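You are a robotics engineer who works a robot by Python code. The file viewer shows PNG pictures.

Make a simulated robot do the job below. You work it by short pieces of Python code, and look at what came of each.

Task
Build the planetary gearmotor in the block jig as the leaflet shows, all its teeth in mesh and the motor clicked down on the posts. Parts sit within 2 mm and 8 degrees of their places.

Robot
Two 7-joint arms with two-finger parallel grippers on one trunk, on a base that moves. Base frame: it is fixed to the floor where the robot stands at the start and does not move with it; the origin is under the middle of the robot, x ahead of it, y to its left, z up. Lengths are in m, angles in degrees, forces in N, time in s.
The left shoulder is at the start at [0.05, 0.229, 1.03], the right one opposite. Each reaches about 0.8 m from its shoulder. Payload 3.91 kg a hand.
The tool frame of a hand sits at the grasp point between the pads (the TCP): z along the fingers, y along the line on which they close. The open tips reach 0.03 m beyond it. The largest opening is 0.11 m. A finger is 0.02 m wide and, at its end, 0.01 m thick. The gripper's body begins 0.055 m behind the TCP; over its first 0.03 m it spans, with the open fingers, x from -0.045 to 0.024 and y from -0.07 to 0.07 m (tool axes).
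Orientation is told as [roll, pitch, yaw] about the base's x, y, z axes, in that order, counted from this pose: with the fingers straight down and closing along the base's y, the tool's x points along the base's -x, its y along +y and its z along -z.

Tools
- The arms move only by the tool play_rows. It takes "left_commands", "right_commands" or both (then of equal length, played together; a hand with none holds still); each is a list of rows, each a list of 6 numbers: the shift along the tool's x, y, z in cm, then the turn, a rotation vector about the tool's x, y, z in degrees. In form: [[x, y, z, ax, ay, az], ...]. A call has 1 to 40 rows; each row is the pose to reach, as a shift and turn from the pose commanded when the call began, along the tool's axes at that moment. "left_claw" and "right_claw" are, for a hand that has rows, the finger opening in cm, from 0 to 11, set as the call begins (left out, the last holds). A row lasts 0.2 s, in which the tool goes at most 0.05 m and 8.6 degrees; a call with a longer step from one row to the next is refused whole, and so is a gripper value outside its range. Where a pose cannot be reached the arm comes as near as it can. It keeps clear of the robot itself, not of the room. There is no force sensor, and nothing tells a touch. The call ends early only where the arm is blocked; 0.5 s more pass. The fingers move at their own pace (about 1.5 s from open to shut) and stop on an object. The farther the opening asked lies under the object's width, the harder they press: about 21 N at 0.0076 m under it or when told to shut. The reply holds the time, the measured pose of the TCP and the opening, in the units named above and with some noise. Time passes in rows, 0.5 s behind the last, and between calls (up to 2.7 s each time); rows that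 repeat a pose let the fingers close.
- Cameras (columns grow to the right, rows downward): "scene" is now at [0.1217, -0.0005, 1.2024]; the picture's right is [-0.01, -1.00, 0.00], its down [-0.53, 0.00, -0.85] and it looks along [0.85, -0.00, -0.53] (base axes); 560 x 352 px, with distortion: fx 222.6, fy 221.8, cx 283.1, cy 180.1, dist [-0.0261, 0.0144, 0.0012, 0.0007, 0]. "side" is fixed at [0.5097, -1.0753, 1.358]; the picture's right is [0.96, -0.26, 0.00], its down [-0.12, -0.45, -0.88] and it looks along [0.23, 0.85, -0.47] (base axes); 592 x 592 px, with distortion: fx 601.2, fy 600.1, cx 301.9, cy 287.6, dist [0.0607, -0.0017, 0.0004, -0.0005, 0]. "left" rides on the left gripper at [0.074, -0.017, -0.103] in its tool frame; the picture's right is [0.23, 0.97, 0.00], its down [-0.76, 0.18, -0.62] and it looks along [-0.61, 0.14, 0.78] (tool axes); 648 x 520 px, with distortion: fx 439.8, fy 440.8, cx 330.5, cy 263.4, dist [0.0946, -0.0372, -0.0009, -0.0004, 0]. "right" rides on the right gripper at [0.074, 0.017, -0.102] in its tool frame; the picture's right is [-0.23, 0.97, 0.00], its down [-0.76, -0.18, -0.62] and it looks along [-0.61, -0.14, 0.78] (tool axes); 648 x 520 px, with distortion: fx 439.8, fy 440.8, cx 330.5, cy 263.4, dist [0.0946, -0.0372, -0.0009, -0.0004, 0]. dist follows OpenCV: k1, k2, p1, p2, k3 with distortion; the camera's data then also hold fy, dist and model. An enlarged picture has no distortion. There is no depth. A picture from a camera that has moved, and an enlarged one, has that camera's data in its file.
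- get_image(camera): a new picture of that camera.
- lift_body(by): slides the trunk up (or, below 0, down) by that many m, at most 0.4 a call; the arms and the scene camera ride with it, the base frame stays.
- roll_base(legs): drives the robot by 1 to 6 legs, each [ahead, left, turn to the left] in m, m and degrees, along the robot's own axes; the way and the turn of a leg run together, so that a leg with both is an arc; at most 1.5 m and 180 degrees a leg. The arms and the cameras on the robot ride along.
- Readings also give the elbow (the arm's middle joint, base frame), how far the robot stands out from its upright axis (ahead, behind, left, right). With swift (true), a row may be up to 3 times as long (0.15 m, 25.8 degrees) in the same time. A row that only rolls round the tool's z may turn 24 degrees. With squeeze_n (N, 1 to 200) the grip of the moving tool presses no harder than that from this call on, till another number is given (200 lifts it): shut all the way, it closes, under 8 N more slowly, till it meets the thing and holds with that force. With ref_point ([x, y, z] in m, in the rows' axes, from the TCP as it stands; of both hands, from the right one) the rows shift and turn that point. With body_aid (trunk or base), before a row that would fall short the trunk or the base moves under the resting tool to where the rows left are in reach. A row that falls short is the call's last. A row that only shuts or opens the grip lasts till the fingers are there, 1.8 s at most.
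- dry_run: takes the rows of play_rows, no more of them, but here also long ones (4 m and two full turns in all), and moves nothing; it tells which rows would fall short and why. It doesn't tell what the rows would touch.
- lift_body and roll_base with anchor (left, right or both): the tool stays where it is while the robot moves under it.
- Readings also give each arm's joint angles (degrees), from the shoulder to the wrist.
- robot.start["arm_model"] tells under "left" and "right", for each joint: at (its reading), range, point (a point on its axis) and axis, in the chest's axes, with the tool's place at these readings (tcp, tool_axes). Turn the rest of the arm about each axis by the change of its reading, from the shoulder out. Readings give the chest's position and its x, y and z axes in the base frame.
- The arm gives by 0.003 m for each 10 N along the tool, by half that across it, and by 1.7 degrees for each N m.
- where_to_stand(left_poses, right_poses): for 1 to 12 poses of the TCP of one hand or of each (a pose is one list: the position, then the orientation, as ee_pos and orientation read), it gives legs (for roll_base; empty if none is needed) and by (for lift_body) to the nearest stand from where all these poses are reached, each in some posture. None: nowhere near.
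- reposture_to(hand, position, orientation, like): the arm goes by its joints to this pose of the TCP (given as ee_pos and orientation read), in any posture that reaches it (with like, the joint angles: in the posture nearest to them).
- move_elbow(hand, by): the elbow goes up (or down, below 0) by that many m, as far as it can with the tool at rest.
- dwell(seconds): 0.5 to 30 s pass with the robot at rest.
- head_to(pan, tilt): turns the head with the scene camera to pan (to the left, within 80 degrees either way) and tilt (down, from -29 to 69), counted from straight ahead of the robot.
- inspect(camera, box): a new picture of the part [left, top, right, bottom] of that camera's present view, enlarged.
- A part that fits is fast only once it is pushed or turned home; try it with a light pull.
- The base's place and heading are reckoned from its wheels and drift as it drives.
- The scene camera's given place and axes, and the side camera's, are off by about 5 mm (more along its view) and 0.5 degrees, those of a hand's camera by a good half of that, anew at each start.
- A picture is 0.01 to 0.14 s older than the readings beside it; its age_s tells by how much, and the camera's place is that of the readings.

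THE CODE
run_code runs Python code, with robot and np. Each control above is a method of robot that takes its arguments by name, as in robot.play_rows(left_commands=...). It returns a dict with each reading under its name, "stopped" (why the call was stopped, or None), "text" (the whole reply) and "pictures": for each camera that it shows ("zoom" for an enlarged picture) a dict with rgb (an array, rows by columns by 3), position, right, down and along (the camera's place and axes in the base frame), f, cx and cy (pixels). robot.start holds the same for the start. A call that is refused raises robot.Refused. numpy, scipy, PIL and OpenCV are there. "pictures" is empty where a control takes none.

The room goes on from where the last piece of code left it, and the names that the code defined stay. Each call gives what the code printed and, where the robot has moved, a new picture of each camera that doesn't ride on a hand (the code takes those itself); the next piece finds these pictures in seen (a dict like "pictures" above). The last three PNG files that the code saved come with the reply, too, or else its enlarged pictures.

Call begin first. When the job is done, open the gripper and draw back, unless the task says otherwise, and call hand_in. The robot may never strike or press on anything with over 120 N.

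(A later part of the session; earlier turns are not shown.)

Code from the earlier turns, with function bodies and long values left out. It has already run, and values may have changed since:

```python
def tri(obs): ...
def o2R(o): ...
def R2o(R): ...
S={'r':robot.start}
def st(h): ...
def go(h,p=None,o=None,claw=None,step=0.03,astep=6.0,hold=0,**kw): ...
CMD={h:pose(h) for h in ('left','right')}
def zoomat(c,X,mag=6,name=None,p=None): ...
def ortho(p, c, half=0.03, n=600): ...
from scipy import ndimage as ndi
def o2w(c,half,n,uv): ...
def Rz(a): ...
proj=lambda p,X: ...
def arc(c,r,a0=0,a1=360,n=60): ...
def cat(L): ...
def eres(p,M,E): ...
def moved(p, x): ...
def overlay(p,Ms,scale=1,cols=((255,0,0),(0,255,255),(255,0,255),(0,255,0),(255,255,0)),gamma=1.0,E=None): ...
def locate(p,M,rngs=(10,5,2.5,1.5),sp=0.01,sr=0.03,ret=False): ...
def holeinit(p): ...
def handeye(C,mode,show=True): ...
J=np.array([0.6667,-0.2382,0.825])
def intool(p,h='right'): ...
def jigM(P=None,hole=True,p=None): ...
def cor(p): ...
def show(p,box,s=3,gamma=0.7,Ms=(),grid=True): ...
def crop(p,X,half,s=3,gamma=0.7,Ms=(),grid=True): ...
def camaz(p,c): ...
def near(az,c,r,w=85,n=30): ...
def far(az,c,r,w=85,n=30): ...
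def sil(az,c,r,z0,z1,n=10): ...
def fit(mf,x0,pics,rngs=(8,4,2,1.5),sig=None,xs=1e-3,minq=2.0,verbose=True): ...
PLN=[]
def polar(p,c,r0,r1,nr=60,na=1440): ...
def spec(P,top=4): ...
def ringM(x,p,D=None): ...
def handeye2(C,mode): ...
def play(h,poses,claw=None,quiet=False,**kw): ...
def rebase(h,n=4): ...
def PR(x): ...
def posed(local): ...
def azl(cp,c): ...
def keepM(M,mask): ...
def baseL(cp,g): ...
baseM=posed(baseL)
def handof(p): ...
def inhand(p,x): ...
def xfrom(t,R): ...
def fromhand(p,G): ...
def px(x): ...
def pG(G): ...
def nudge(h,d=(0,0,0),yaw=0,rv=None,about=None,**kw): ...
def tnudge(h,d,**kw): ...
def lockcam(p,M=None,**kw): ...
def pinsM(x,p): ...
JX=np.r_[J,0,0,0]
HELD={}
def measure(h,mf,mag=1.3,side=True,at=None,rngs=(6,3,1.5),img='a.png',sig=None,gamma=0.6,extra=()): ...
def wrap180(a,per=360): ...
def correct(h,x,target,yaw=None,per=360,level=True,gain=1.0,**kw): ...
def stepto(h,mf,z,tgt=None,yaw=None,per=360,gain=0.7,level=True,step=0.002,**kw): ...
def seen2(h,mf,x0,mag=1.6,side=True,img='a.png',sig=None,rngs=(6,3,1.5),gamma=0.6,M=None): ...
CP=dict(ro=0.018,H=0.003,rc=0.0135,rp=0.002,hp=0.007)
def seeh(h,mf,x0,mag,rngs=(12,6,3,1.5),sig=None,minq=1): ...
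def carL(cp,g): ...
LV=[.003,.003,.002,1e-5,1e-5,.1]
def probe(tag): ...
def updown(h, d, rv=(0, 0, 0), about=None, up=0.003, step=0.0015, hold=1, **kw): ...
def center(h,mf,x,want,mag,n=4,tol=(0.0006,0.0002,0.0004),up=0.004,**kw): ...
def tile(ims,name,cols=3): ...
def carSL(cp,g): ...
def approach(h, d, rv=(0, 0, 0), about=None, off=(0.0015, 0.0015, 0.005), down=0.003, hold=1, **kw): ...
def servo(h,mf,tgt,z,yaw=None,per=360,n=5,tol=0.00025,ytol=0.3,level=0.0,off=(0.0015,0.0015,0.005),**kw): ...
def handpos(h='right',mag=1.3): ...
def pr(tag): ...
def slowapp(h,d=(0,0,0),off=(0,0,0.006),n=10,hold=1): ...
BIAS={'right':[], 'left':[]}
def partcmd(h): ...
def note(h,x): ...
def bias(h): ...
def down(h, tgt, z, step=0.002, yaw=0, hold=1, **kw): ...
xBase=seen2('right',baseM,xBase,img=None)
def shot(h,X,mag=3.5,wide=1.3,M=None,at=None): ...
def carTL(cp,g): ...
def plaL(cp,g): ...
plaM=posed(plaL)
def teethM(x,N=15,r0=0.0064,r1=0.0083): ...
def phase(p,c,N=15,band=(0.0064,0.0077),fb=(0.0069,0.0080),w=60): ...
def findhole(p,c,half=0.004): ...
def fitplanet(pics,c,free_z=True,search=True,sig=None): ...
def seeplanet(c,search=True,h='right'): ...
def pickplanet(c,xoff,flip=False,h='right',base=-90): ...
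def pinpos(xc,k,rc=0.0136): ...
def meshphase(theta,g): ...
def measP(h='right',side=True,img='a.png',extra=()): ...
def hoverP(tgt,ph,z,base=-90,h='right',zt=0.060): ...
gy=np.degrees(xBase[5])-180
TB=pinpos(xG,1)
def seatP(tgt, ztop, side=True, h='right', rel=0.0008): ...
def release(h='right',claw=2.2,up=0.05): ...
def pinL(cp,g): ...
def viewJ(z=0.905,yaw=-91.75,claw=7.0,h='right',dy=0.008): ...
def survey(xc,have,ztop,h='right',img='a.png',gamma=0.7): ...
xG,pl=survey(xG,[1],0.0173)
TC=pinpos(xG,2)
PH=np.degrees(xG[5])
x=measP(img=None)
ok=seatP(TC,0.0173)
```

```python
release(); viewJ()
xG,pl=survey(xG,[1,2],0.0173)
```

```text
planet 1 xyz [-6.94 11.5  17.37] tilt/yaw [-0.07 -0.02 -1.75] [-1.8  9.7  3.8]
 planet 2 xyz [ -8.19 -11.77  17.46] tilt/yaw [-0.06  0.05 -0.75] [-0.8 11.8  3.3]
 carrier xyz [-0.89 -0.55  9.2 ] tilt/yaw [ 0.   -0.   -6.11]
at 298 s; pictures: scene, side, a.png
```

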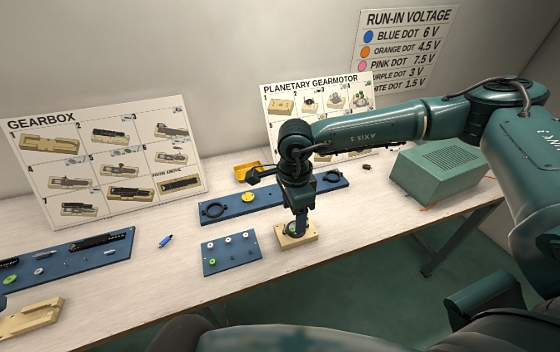

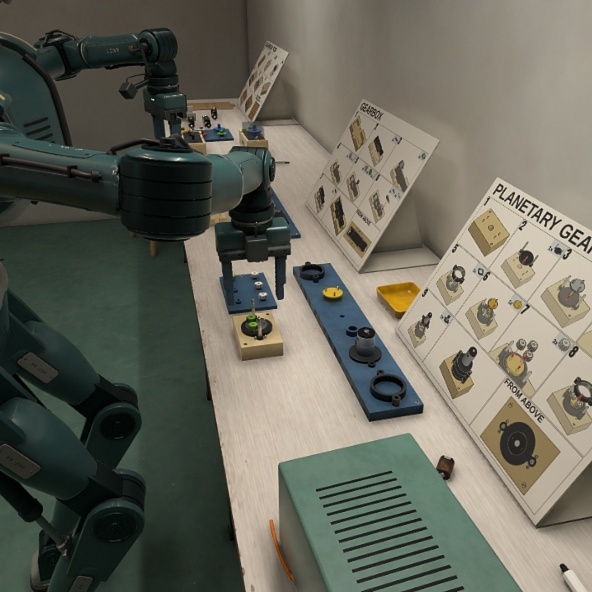

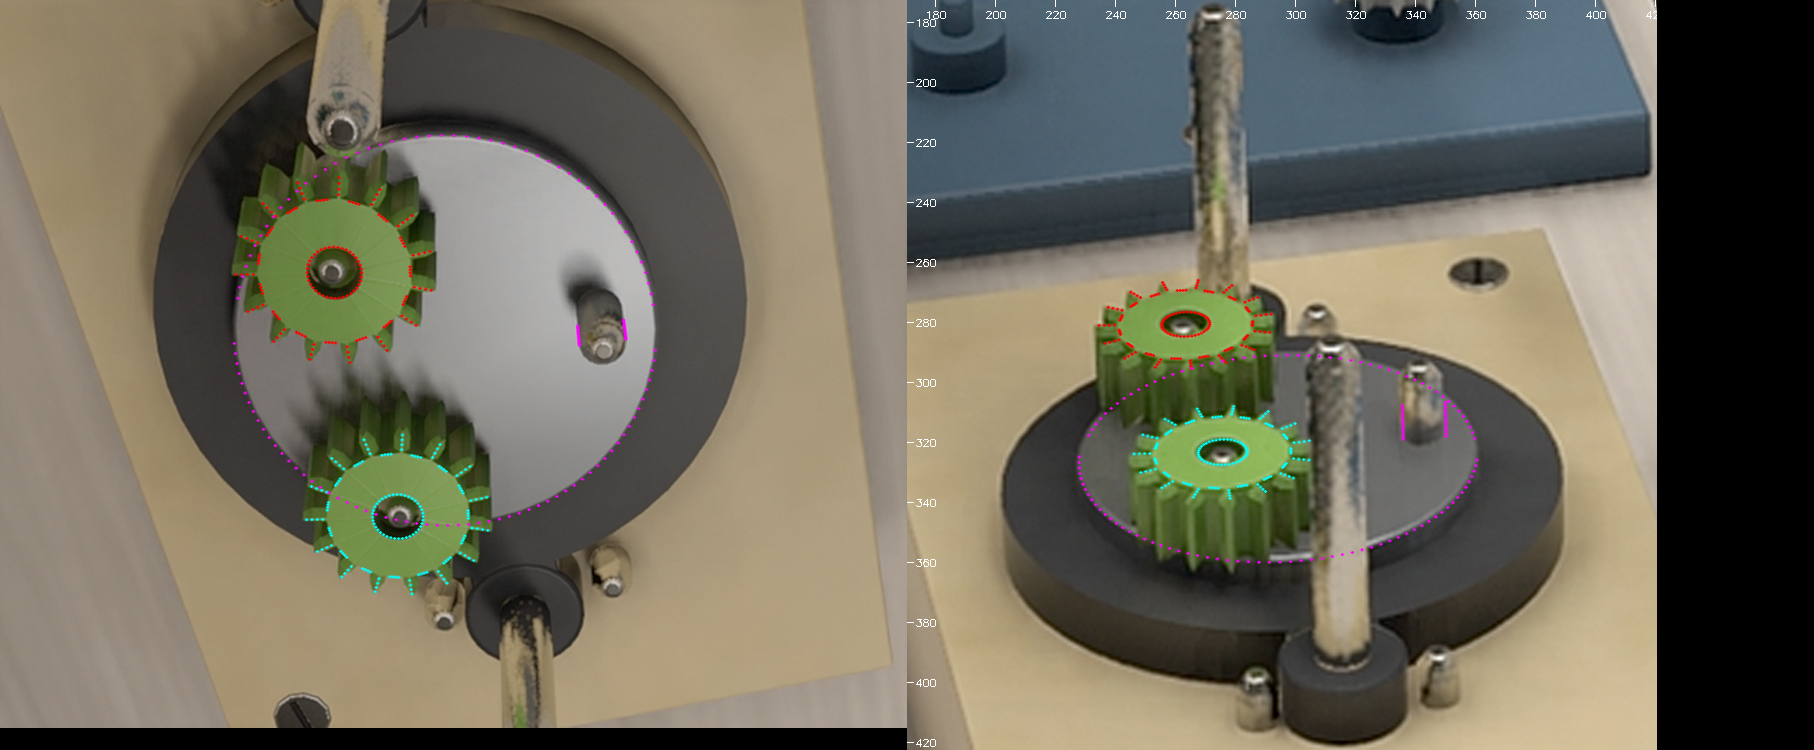

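```python
n,s=S['pics']
def tipfind(p,c,half=0.0015):
    # bright flat tip (r 0.6 mm) with a darker ring, radial symmetry search
    N=int((half+0.0014)*2/0.00004); O=np.sqrt(ortho(p,c,half+0.0014,N).astype('f4').mean(2)+4)
    gy_,gx_=np.gradient(ndi.gaussian_filter(O,1.5)); k=np.arange(-25,26); V,U=np.meshgrid(k,k,indexing='ij'); r=np.hypot(U,V)+1e-6
    best=None
    for r0 in (13,16,19,22):
        W=np.exp(-0.5*((r-r0)/1.5)**2); W/=W.sum()
        sc=np.abs(ndi.correlate(gx_,W*U/r)+ndi.correlate(gy_,W*V/r)); sc[:30]=0;sc[-30:]=0;sc[:,:30]=0;sc[:,-30:]=0
        best=sc if best is None else best+sc
    v,u=np.unravel_index(best.argmax(),best.shape); return o2w(c,half+0.0014,N,(u,v))
cx=np.r_[J[:2],J[2]+0.0173]; u0,v0=proj(s,cx)[0]; hp=int(0.035*s['f']/np.linalg.norm(cx-s['position'])); b0=(int(u0)-hp,int(v0)-hp)
X,e=tri([(n,(603/1.4,350/1.4)),(s,((1420-907)/3+b0[0]-0.33,369/3+b0[1]-0.33))]); print((X-J)*1000,e)
HP=X[2]-xG[2]; print('pin height',HP)
def pintips(p,xc):
    P=np.array([tipfind(p,pinpos(xc,k)+[0,0,HP]) for k in range(3)]); c=P.mean(0)
    a=np.degrees(xc[5])+np.mean([wrap180(np.degrees(np.arctan2(*(P[k]-c)[[1,0]]))-120*k-np.degrees(xc[5])) for k in range(3)])
    print(' tips',np.round((P-J)[:,:2]*1000,2).tolist(),'radii',np.round(np.linalg.norm(P-c,axis=1)*1000,2),'centre',np.round((c-J)[:2]*1000,2),'yaw',round(a,2))
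    return P,np.r_[c[:2],xc[2],0,0,np.radians(a)]
xG[5]=np.radians(-1.8); P,xG=pintips(n,xG)
tile([overlay(n,[arc(q,0.0007,n=12) for q in P],1.4,gamma=0.7)],'a.png')
```

```text
[12.7456 -1.1996 16.7952] [4.520316491269905e-05, 4.5203164912789554e-05]
pin height 0.007595226613632655
 tips [[12.77, -1.08], [-7.21, 11.38], [-8.11, -12.13]] radii [13.63 13.57 13.62] centre [-0.85 -0.61] yaw -2.08
at 298 s; pictures: a.png
```

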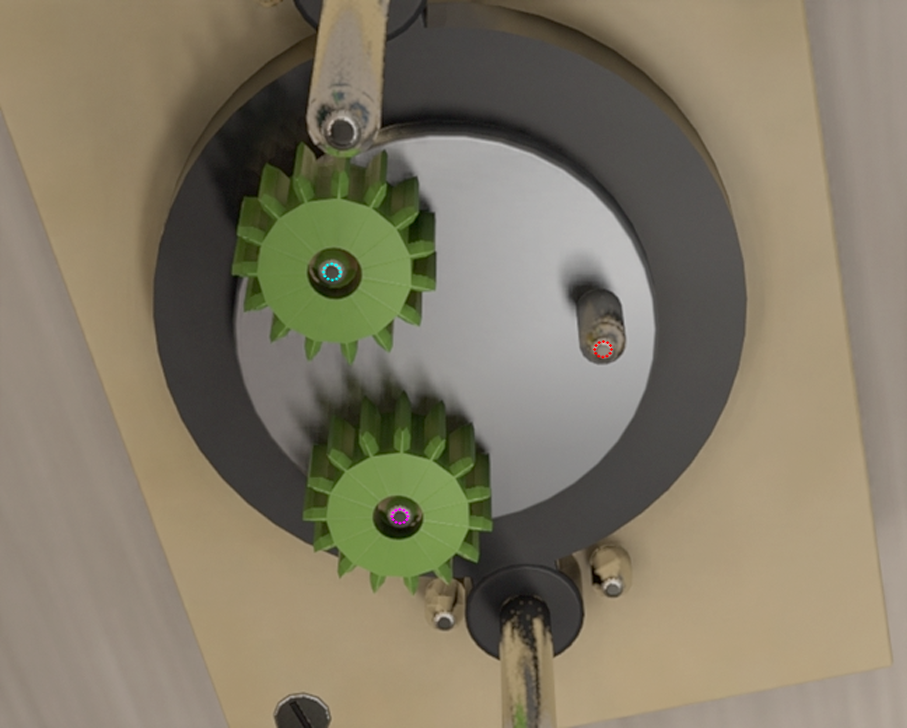

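```python
go('right',[PLN[2][0],PLN[2][1],0.91],[0,0,-90],claw=2.8,quiet=True)
x=pickplanet(PLN[2],0.003)
TA=P[0].copy(); PH=meshphase(np.degrees(xG[5]),gy); print((TA-J)*1000,PH)
hoverP(TA,PH,0.032,base=0); x=measP(side=False,img=None); note('right',x)
s=zoomat('side',x[:3],6); n=S['pics'][0]
tile([overlay(S['wide'],[jigM(hole=False)],1),overlay(n,[plaM(x,n),teethM(x)],1,gamma=0.7),crop(s,x[:3]-[0,0,0.008],0.04,2,0.7,[plaM(x,s)])],'a.png')
```

```text
xyz [659.27 -22.47 820.98] tilt/yaw [ 0.    0.   -7.75] ph [-7.8 -7.4  3.9] in hand [ 0.7 -0.7 44.3] rot [ 0.09  0.09 82.13]
   xyz [659.5  -22.83 821.09] tilt/yaw [ 0.    0.   -7.75] ph [-7.8 -6.5  3.8] in hand [ 2.61 -0.16 33.09] rot [ 0.14  0.12 78.08]
   xyz [659.15 -23.54 821.61] tilt/yaw [ 0.   -0.   -7.75] ph [-7.8 -3.5  3.8] in hand [ 3.42  0.47 24.42] rot [ 0.07  0.1  78.2 ]
right t=306.5 [ 0.6589 -0.027   0.8472] [-0.1, -0.1, -86.0] w 0.016 err mm [-0.3 -1.6  2.6]
   xyz [659.   -23.51 821.82] tilt/yaw [ 0.    0.   -7.75] ph [-7.8  1.1  3.8] in hand [ 3.41  0.32 24.11] rot [ 0.07  0.1  78.19]
   xyz [659.5  -21.86 853.42] tilt/yaw [ 0.    0.   -7.75] ph [-7.8  3.5  4. ] in hand [ 3.37  0.31 24.21] rot [ 0.07  0.1  78.13]
right t=308.3 [ 0.6593 -0.0251  0.8781] [-0.1, -0.1, -86.0] w 0.016 err mm [0.1 0.3 1.5]
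[12.7679 -1.0771 16.7952] -1.1616736718553589
  hand yaw -7.3
  q (130, 0.22) xyz [12.77 -1.81 32.65] tilt/yaw [-0.18  0.05 71.  ] in hand [ 3.37  0.29 24.21] rot [ 0.06  0.1  78.22]
at 314 s; pictures: scene, side, a.png
```

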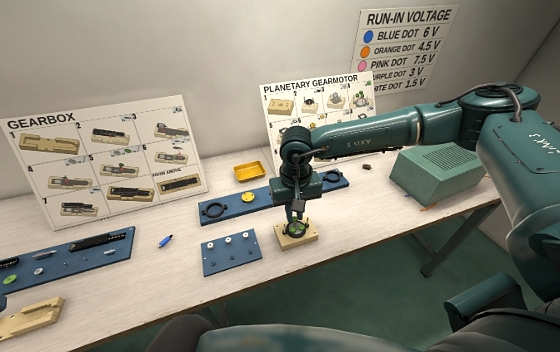

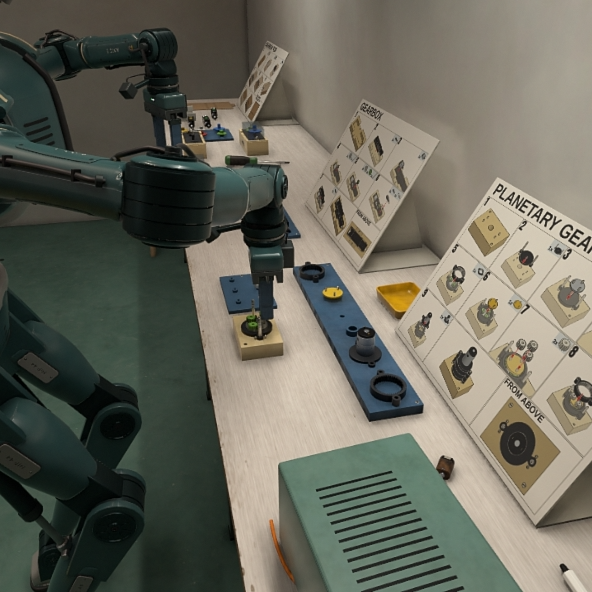

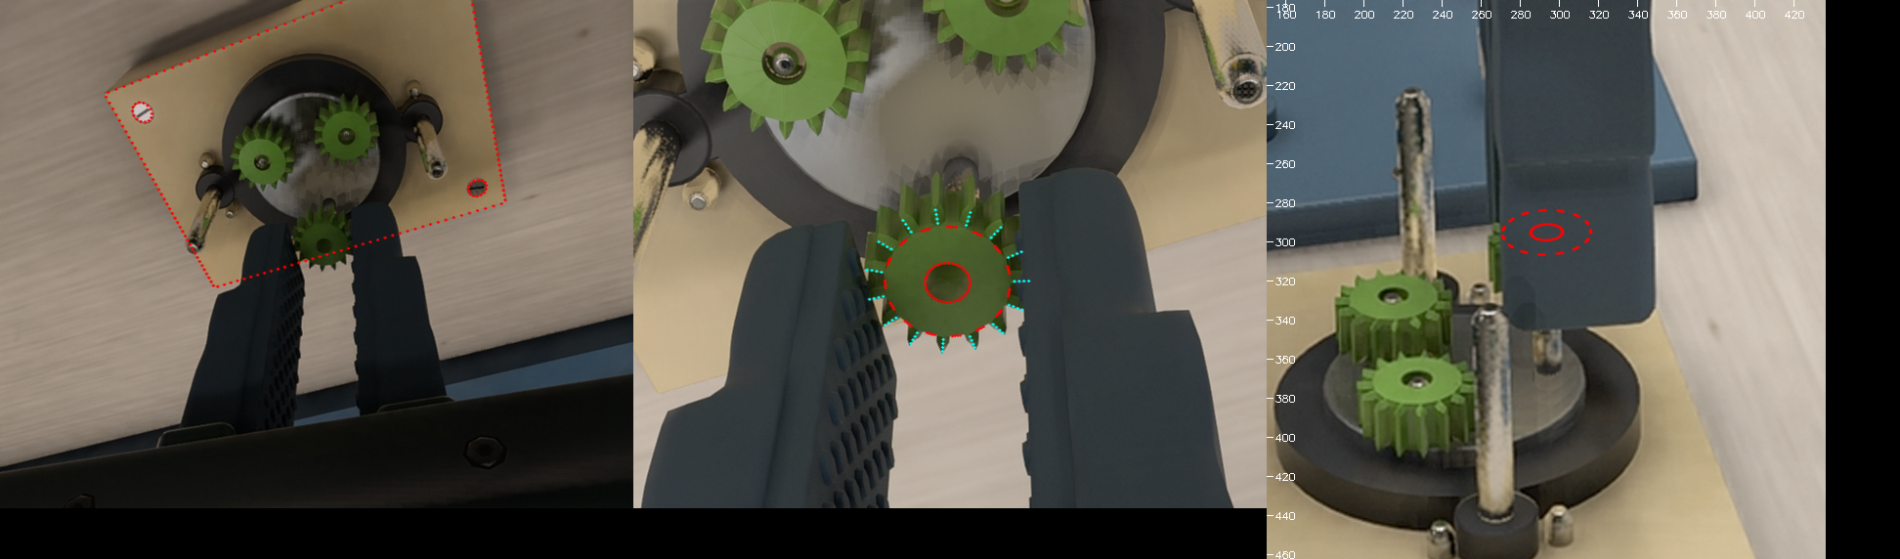

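```python
ok=seatP(TA,0.0173,side=False); print(ok)
if ok:
    release(); viewJ(z=0.912)
    xG,pl=survey(xG,[0,1,2],0.0173); P,xG=pintips(S['pics'][0],xG)
```

```text
q (129, 0.21) xyz [12.25 -0.55 28.8 ] tilt/yaw [-0.24  0.13 70.75] in hand [ 3.36  0.3  24.21] rot [ 0.06  0.1  78.02]
  q (130, 0.2) xyz [12.96 -1.37 27.32] tilt/yaw [-0.3   0.13 70.75] in hand [ 3.37  0.3  24.21] rot [ 0.06  0.1  78.02]
  q (126, 0.17) xyz [13.06 -1.31 21.59] tilt/yaw [-0.16  0.22 70.5 ] in hand [ 3.36  0.29 24.21] rot [ 0.06  0.1  77.76]
  q (125, 0.2) xyz [12.99 -1.68 17.33] tilt/yaw [-0.28  0.12 71.  ] in hand [ 3.34  0.27 24.21] rot [ 0.06  0.1  78.26]
True
 planet 0 xyz [13.19 -2.03 17.44] tilt/yaw [-0.09 -0.13 -1.25] [-1.2  7.8  3.7]
 planet 1 xyz [-6.19 11.14 17.39] tilt/yaw [ 0.02 -0.13 -4.25] [-4.2  7.1  3.8]
 planet 2 xyz [ -8.29 -11.97  17.45] tilt/yaw [-0.08  0.05 -3.  ] [-3.   8.2  3.5]
 radii [13.6566 13.3905 13.5312]
 carrier xyz [-0.43 -0.95  9.2 ] tilt/yaw [ 0.    0.   -4.85]
 tips [[14.67, -2.85], [-6.39, 11.09], [-8.3, -12.38]] radii [14.75 14.01 13.78] centre [-0.01 -1.38] yaw -5.21
at 326 s; pictures: scene, side, a.png
```

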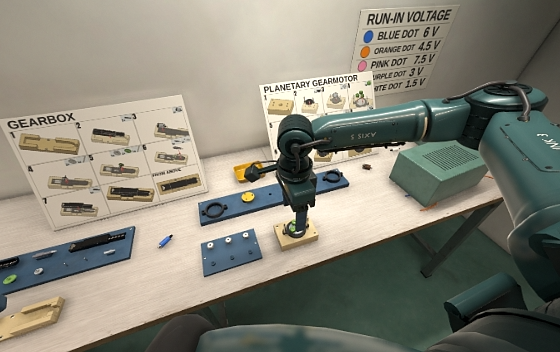

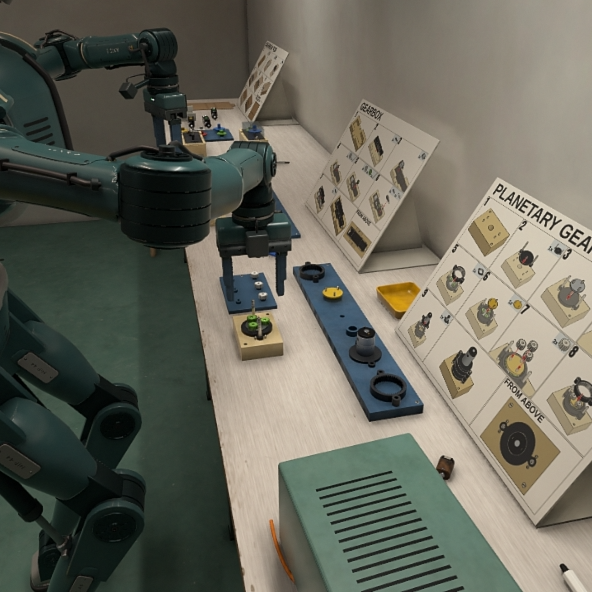

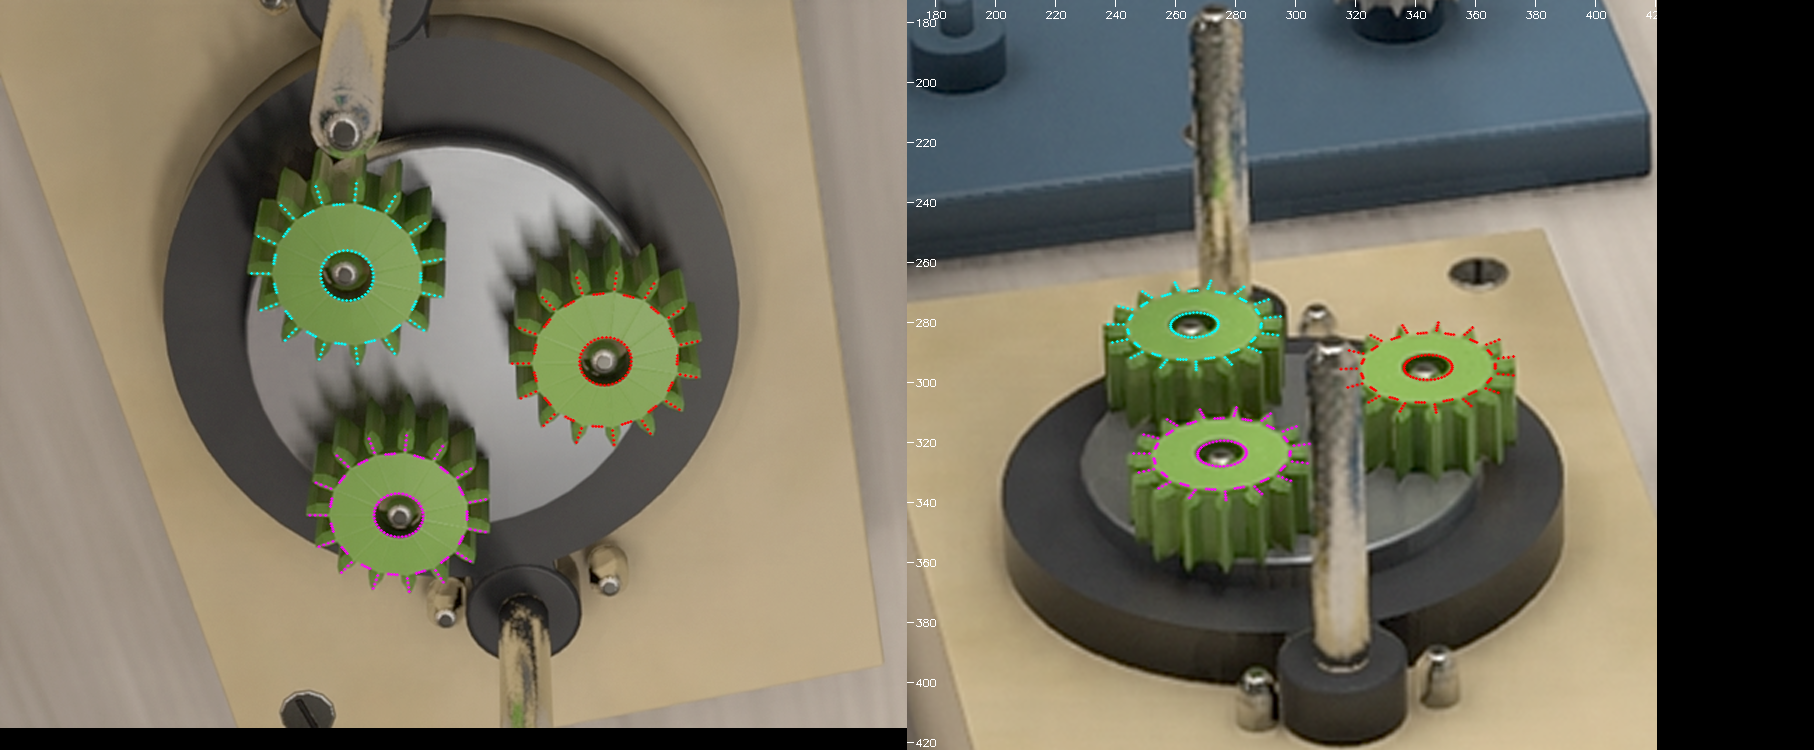

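```python
xBase=seen2('right',baseM,xBase,img=None,rngs=(3,2,1.5))
def mism(pl,c,g):
    out=[]
    for k,x in pl.items():
        th=np.degrees(np.arctan2(x[1]-c[1],x[0]-c[0])); out.append(round(wrap180(np.degrees(x[5])-(th-2.8*(th-g)),24),1))
    return out
gy=wrap180(np.degrees(xBase[5]),180); print('mismatch',mism(pl,xBase,gy))
RP=dict(ro=0.0262,de=0.03125,re=0.0058,rh=0.0028,H=0.012)
def ringL(cp,g):
    P=dict(RP); P.update(dict(zip(['ro','de','re','rh','H'],g))); o=np.zeros(3); az=azl(cp,o)
    L=[arc(o,P['ro'],105,255,50),arc(o,P['ro'],-75,75,50)]
    M=near(az,o-[0,0,P['H']],P['ro'],70,40); L.append(keepM(M,np.abs(M[0][:,0])>0.011))
    for s in (1,-1):
        e=np.array([0,s*P['de'],0]); L+=[arc(e,P['rh'],n=24),arc(e,P['re'],s*90-115,s*90+115,28)]
    return cat(L)
ringPM=posed(ringL)
def pickbig(mf,x,top,claw,mag,yawoff=-90,per=180,h='right',N=20,zt=0.925,wantx=0.0):
    go(h,[CMD[h][0][0],CMD[h][0][1],max(zt,CMD[h][0][2])],quiet=True)
    yaw=np.degrees(x[5])+yawoff
    go(h,[x[0],x[1],max(zt,x[2]+top+0.04)],[0,0,yaw],claw=claw,quiet=True)
    go(h,[x[0],x[1],x[2]+0.042],step=0.012,hold=1,quiet=True)
    x=seeh(h,mf,x,mag,sig=LV,rngs=(16,8,4,2)); print(S['r']['right_joint angles'])
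    e=S['G'][0]-[wantx,0,0.033]; tnudge(h,e,step=0.003,hold=1,quiet=True); x=seeh(h,mf,x,mag,sig=LV)
    e=S['G'][0]-[wantx,0,top]; tnudge(h,e*[0.6,0.6,1],step=0.003,hold=1,quiet=True); x=seeh(h,mf,x,mag,sig=LV)
    e=S['G'][0]-[wantx,0,top]
    if abs(e[1])>0.0006 or abs(e[2])>0.0008 or abs(e[0])>0.001:
        tnudge(h,e*0.6,hold=1,quiet=True); x=seeh(h,mf,x,mag,sig=LV)
    return x
xR=np.r_[0.8165,-0.0512,0.8266,0,0,np.radians(-1.75)]
xR=pickbig(ringPM,xR,0.021,6.6,1.7)
tile([overlay(S['z'],[ringPM(xR,S['z'])],1.4,gamma=0.5),zoomat('side',xR[:3],6)['rgb']],'a.png')
```

```text
fit [(243, 256, 0.32), (243, 256, 0.29)]
  jig q (175, 0.12) rel xyz [-0.46 -0.47  6.28] tilt/yaw [ -0.08   0.09 178.15] []
mismatch [np.float64(-7.8), np.float64(-5.8), np.float64(-5.5)]
Traceback (most recent call last):
  File "code41", line 4, in seeh
    z=zoomat(h,x0[:3],mag); x=fit(mf,x0,[z],rngs=rngs,sig=[.003,.003,.002,.002,.002,.1] if sig is None else sig,minq=minq,verbose=False); G=inhand(z,x); print('  ',px(x),pG(G)); S['z']=z; S['G']=G; return x
                              ~~~^^^^^^^^^^^^^^^^^^^^^^^^^^^^^^^^^^^^^^^^^^^^^^^^^^^^^^^^^^^^^^^^^^^^^^^^^^^^^^^^^^^^^^^^^^^^^^^^^^^^^^^
  File "code23", line 15, in fit
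    s=least_squares(lambda x:np.concatenate([eres(p,mf(x,p),E) for p,E in zip(pics,Es)]+[(x-x0)/sig]),x,loss='cauchy',f_scale=max(rng/4,0.4),x_scale=xs); x=s.x
  File "code23", line 15, in <lambda>
    s=least_squares(lambda x:np.concatenate([eres(p,mf(x,p),E) for p,E in zip(pics,Es)]+[(x-x0)/sig]),x,loss='cauchy',f_scale=max(rng/4,0.4),x_scale=xs); x=s.x
                                             ~~~~^^^^^^^^^^^^^
  File "code18", line 36, in eres
    def eres(p,M,E): m,n,ok=E; return ((fproj(p,M[0])-m)*n).sum(1)[ok]
                                        ~~~~~~~~~~~~~^~
ValueError: operands could not be broadcast together with shapes (229,2) (230,2)
at 330 s; pictures: scene, side, 756_zoom.png, 758_zoom.png, 763_zoom.png
```

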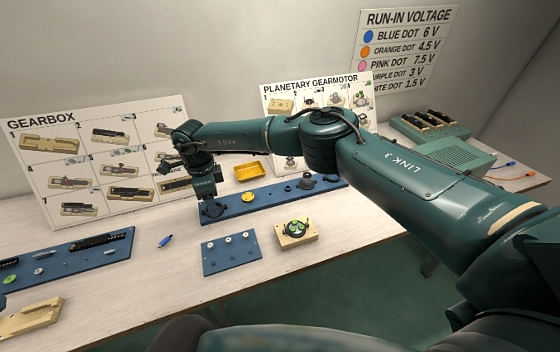

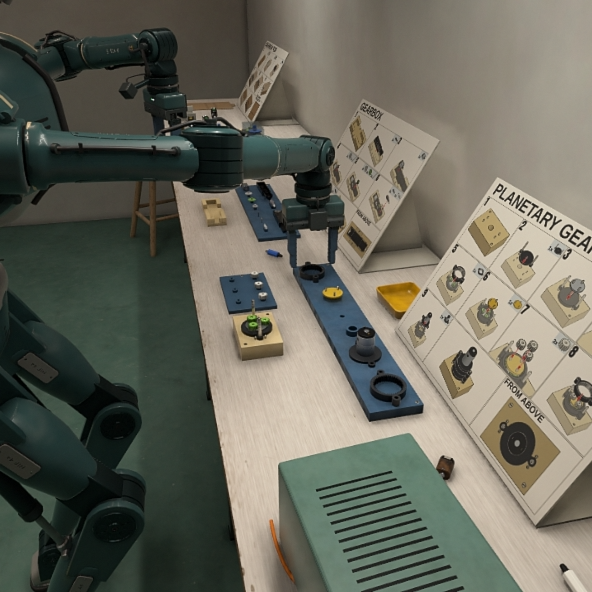

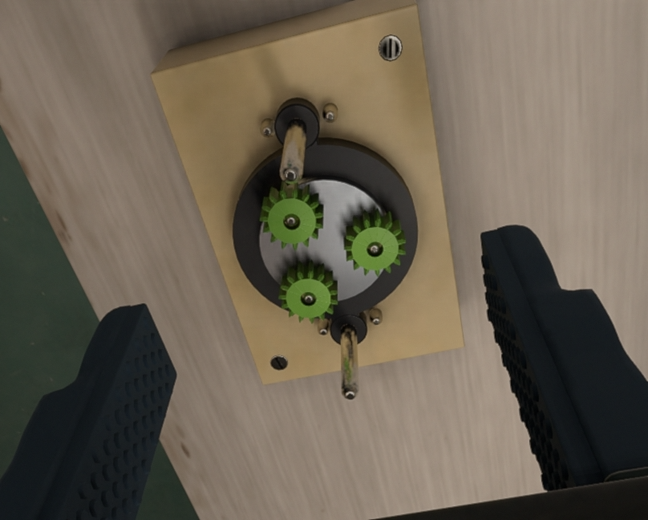

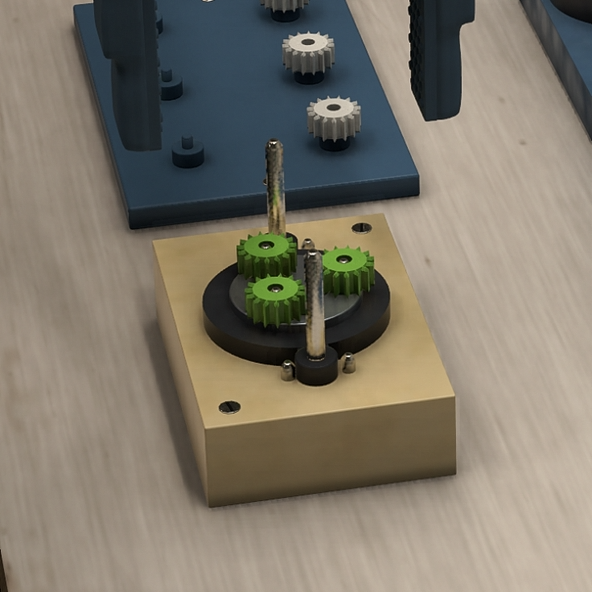

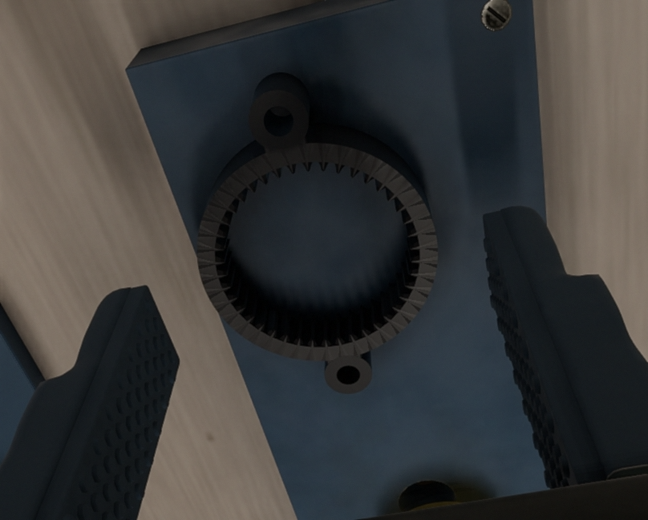

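```python
def ringL(cp,g):
    P=dict(RP); P.update(dict(zip(['ro','de','re','rh','H'],g))); o=np.zeros(3); a=90 if cp[1]>0 else -90
    L=[arc(o,P['ro'],105,255,50),arc(o,P['ro'],-75,75,50),arc(o-[0,0,P['H']],P['ro'],a+25,a+60,14),arc(o-[0,0,P['H']],P['ro'],a-60,a-25,14)]
    for s in (1,-1):
        e=np.array([0,s*P['de'],0]); L+=[arc(e,P['rh'],n=24),arc(e,P['re'],s*90-115,s*90+115,28)]
    return cat(L)
ringPM=posed(ringL)
def pickbig(mf,x,top,claw,mag,yawoff=-90,h='right',zt=0.925,wantx=0.0,travel=True):
    yaw=np.degrees(x[5])+yawoff
    if travel:
        go(h,[CMD[h][0][0],CMD[h][0][1],max(zt,CMD[h][0][2])],quiet=True)
        go(h,[x[0],x[1],max(zt,x[2]+0.06)],[0,0,yaw],claw=claw,quiet=True)
        go(h,[x[0],x[1],x[2]+0.042],step=0.012,hold=1,quiet=True)
    x=seeh(h,mf,x,mag,sig=LV,rngs=(12,8,4,2)); print(S['r']['right_joint angles'])
    e=S['G'][0]-[wantx,0,0.033]; assert np.abs(e[:2]).max()<0.004 and abs(e[2]-0.009)<0.004
    tnudge(h,e,step=0.003,hold=1,quiet=True); x=seeh(h,mf,x,mag,sig=LV)
    e=S['G'][0]-[wantx,0,top]; assert np.abs(e[:2]).max()<0.002
    tnudge(h,e*[0.6,0.6,1],step=0.003,hold=1,quiet=True); x=seeh(h,mf,x,mag,sig=LV)
    e=S['G'][0]-[wantx,0,top]
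    if abs(e[1])>0.0006 or abs(e[2])>0.0008 or abs(e[0])>0.001:
        tnudge(h,e*0.6,hold=1,quiet=True); x=seeh(h,mf,x,mag,sig=LV)
    return x
xR=pickbig(ringPM,xR,0.021,6.6,1.7,travel=False)
tile([overlay(S['z'],[ringPM(xR,S['z'])],1.4,gamma=0.5),zoomat('side',xR[:3],6)['rgb']],'a.png')
```

```text
xyz [814.64 -52.18 827.04] tilt/yaw [ 0.   -0.   -1.78] in hand [ 0.38 -0.76 42.19] rot [-0.16 -0.01 89.91]
[84.7, -1.2, -102.2, 47.2, -85.8, 77.5, -39.2]
   xyz [814.88 -51.46 826.83] tilt/yaw [ 0.   -0.   -1.77] in hand [-0.48 -0.44 33.3 ] rot [-0.15 -0.01 89.95]
   xyz [815.57 -51.01 827.92] tilt/yaw [ 0.   -0.   -1.83] in hand [-0.63 -0.35 19.68] rot [-0.08 -0.   89.9 ]
   xyz [815.77 -51.33 826.41] tilt/yaw [ 0.   -0.   -1.82] in hand [ 0.53 -0.19 20.76] rot [-0.16 -0.02 89.94]
at 333 s; pictures: scene, side, a.png
```

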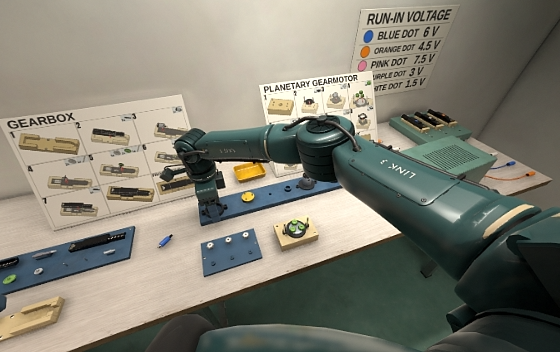

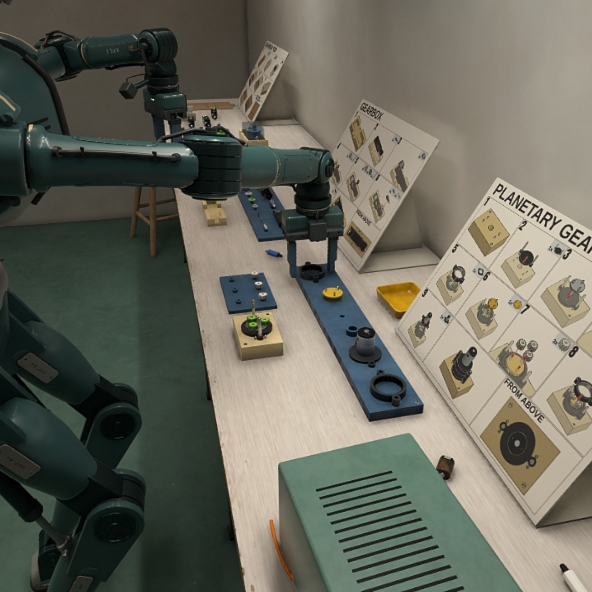

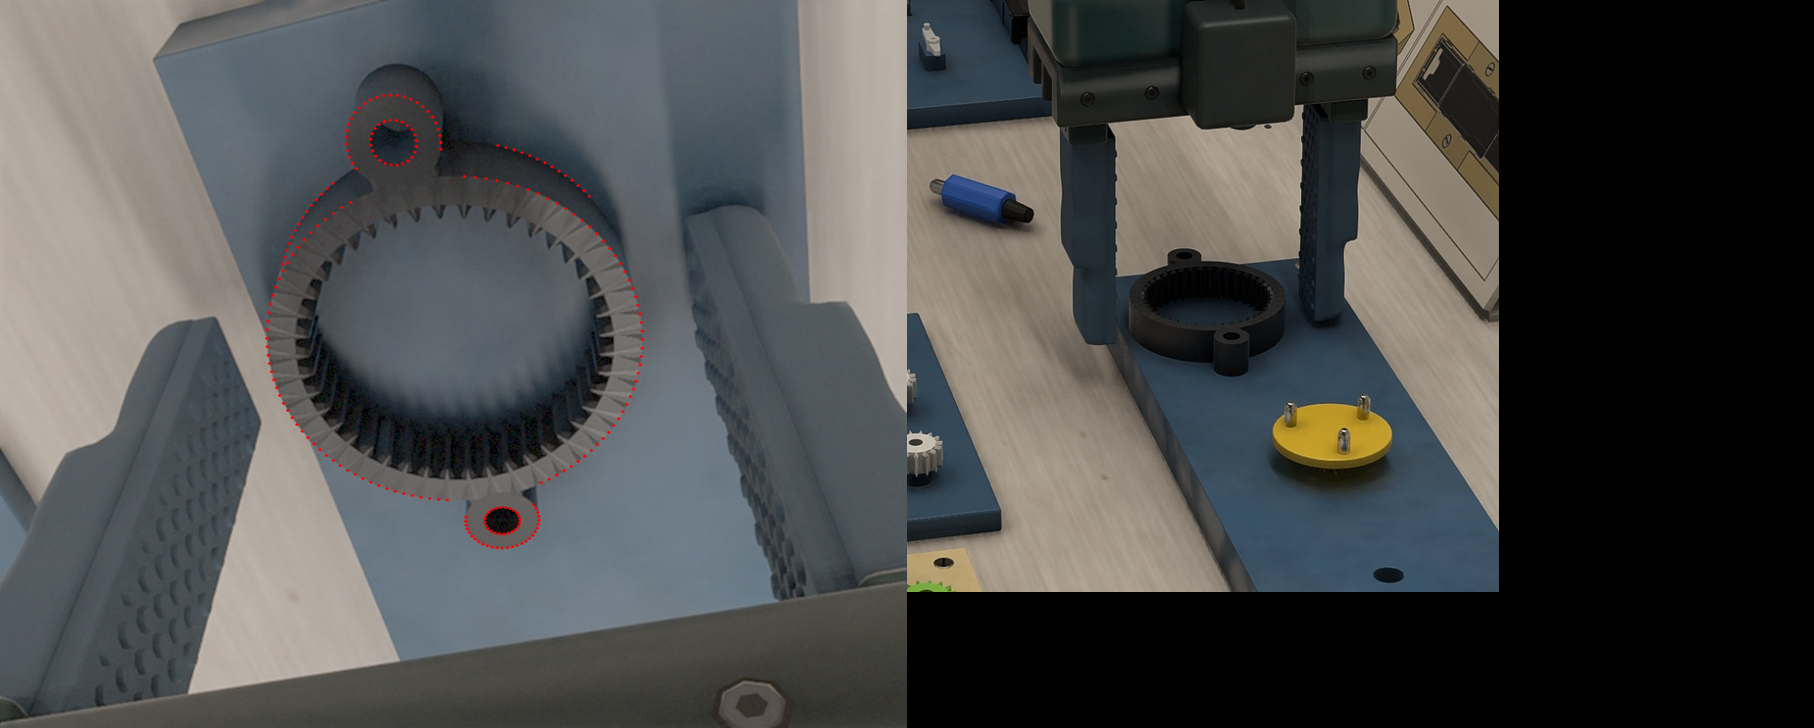

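```python
n,s=S['pics']; cx=np.r_[J[:2],J[2]+0.0173]
ps_=seen['side']
def postpos(xb,sg,hh=0.033): return xb[:3]+PR(xb)@np.array([0,sg*0.03125,hh])
print('post top guess px',proj(s,postpos(xBase,1)),proj(s,postpos(xBase,-1)),proj(s,postpos(xBase,1,0.032)))
go('right',claw=0,hold=5,squeeze_n=15); xR=seeh('right',ringPM,xR,1.7,sig=LV); HELD['right']=S['G']
nudge('right',[0,0,0.012],step=0.003,quiet=True); go('right',[CMD['right'][0][0],CMD['right'][0][1],0.925],quiet=True)
def hoverB(tgt,yawpart,z,per=180,zt=0.925,h='right',b=(0.0006,0,0.001)):
    t,Rg=HELD[h]; yaw0=R2o(CMD[h][1])[2]; py=np.degrees(xfrom(t,o2R([0,0,yaw0])@Rg)[5]); R=o2R([0,0,yaw0+wrap180(yawpart-py,per)])
    p=np.r_[tgt[:2],J[2]+z]-np.array(b)-R@t
    go(h,[p[0],p[1],max(zt,p[2]+0.008)],R,quiet=True); go(h,p+[0,0,0.006],step=0.01,quiet=True); go(h,p,step=0.003,hold=1,quiet=True); BIAS[h]=[]
hoverB(xBase,gy,0.060)
x=measure('right',ringPM,sig=[.002]*3+[.005,.005,.05],gamma=0.5,extra=[arc(postpos(xBase,1),0.001,n=10),arc(postpos(xBase,-1),0.001,n=10)])
xg=fit(ringPM,np.r_[x,0.0262,0.03125,0.0058,0.0028,0.012],S['pics'],rngs=(3,2,1.5),sig=[.002]*3+[.005,.005,.05]+[.001]*5,minq=1); print(px(xg[:6]-JX),xg[6:]*1000)
```

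```text
post top guess px [[312.9397 251.8558]] [[273.5713 140.235 ]] [[313.0362 255.0671]]
right t=334.6 [ 0.816  -0.0515  0.8477] [0.2, 0.0, -91.9] w 0.0512 err mm [ 0.7 -0.1 -0.2]
   xyz [816.1  -51.34 826.47] tilt/yaw [ 0.   -0.   -1.81] in hand [ 0.54  0.1  20.71] rot [-0.16 -0.02 89.95]
  fit [(229, 232, 0.59), (222, 232, 0.19)]
  jig q (102, 0.24) rel xyz [-1.42 -0.7  59.77] tilt/yaw [-0.3  -0.07 -1.89] | in hand [ 0.64  0.01 20.54] rot [-0.1  -0.28 89.91]
  fit [(231, 232, 0.15), (224, 232, 0.2)]
xyz [-1.36 -0.65 59.73] tilt/yaw [-0.16 -0.07 -1.86] [26.0582 31.1069  5.7501  2.7783 12.0003]
at 341 s; pictures: scene, side, a.png
```

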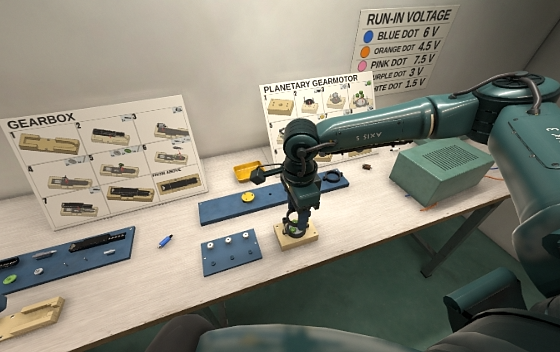

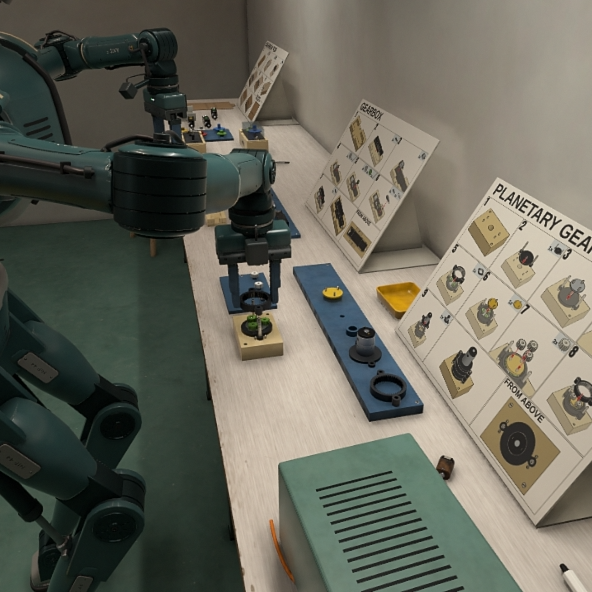

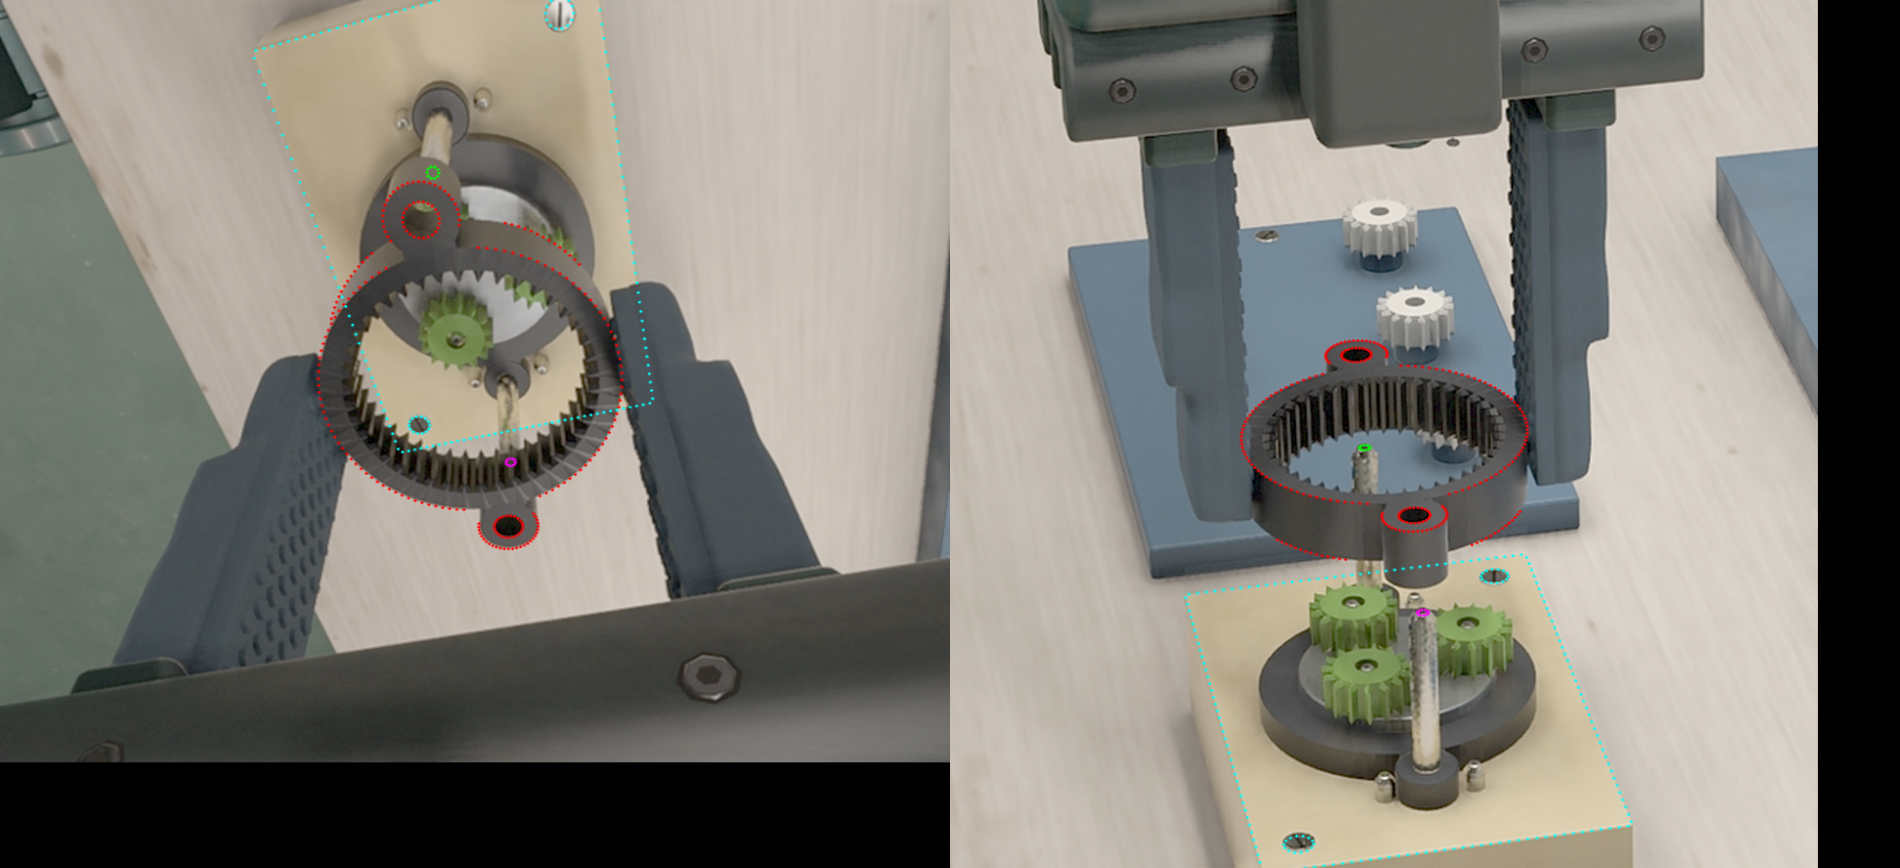

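```python
RP.update(ro=0.02606,de=0.03112,re=0.00575,rh=0.00278)
SR=[.002]*3+[.005,.005,.05]
def seq(h,mf,tgt,zs,notez=0,yaw=None,per=180,tolz=0.0013,tolg=0.001,sig=SR,step=0.002,**kw):
    for z in zs:
        dy=0 if (yaw is None or z<notez) else 0.7*wrap180(yaw-np.degrees(S['x'][5]),per)
        down(h,tgt,z,yaw=dy,step=step); x=measure(h,mf,sig=sig,**kw)
        if z>=notez: note(h,x)
        tl=np.degrees(np.hypot(*x[3:5]))
        if x[2]-J[2]-z>tolz or np.linalg.norm(S['G'][0]-HELD[h][0])>tolg or tl>1.5: print('NOT AS EXPECTED at',z); return False
    return True
x=measure('right',ringPM,sig=SR,img=None); HELD['right']=(S['G'][0],HELD['right'][1]); note('right',x)
ok=seq('right',ringPM,xBase,[0.0565,0.054,0.048,0.040,0.0315],notez=0.053,yaw=gy,gamma=0.5); print(ok)
```

```text
fit [(230, 232, 0.17), (226, 232, 0.2)]
  jig q (102, 0.26) rel xyz [-1.37 -0.65 59.73] tilt/yaw [-0.16 -0.06 -1.87] | in hand [ 0.69  0.07 20.56] rot [-0.1  -0.14 89.95]
  fit [(226, 232, 0.27), (226, 232, 0.26)]
  jig q (88, 0.27) rel xyz [-0.19  0.14 56.9 ] tilt/yaw [-0.14 -0.21 -1.75] | in hand [ 0.88  0.08 20.26] rot [ 0.02 -0.1  90.  ]
  fit [(228, 232, 0.29), (228, 232, 0.28)]
  jig q (97, 0.22) rel xyz [-0.1  -0.26 54.27] tilt/yaw [-0.15 -0.16 -1.68] | in hand [ 0.71  0.05 20.59] rot [-0.02 -0.39 89.98]
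  fit [(230, 232, 0.26), (158, 232, 0.76)]
  jig q (93, 0.25) rel xyz [-0.15  0.14 48.31] tilt/yaw [-2.1   0.61 -1.7 ] | in hand [ 0.35  0.02 21.25] rot [-0.74 -0.6  90.03]
NOT AS EXPECTED at 0.048
False
at 344 s; pictures: scene, side, a.png
```

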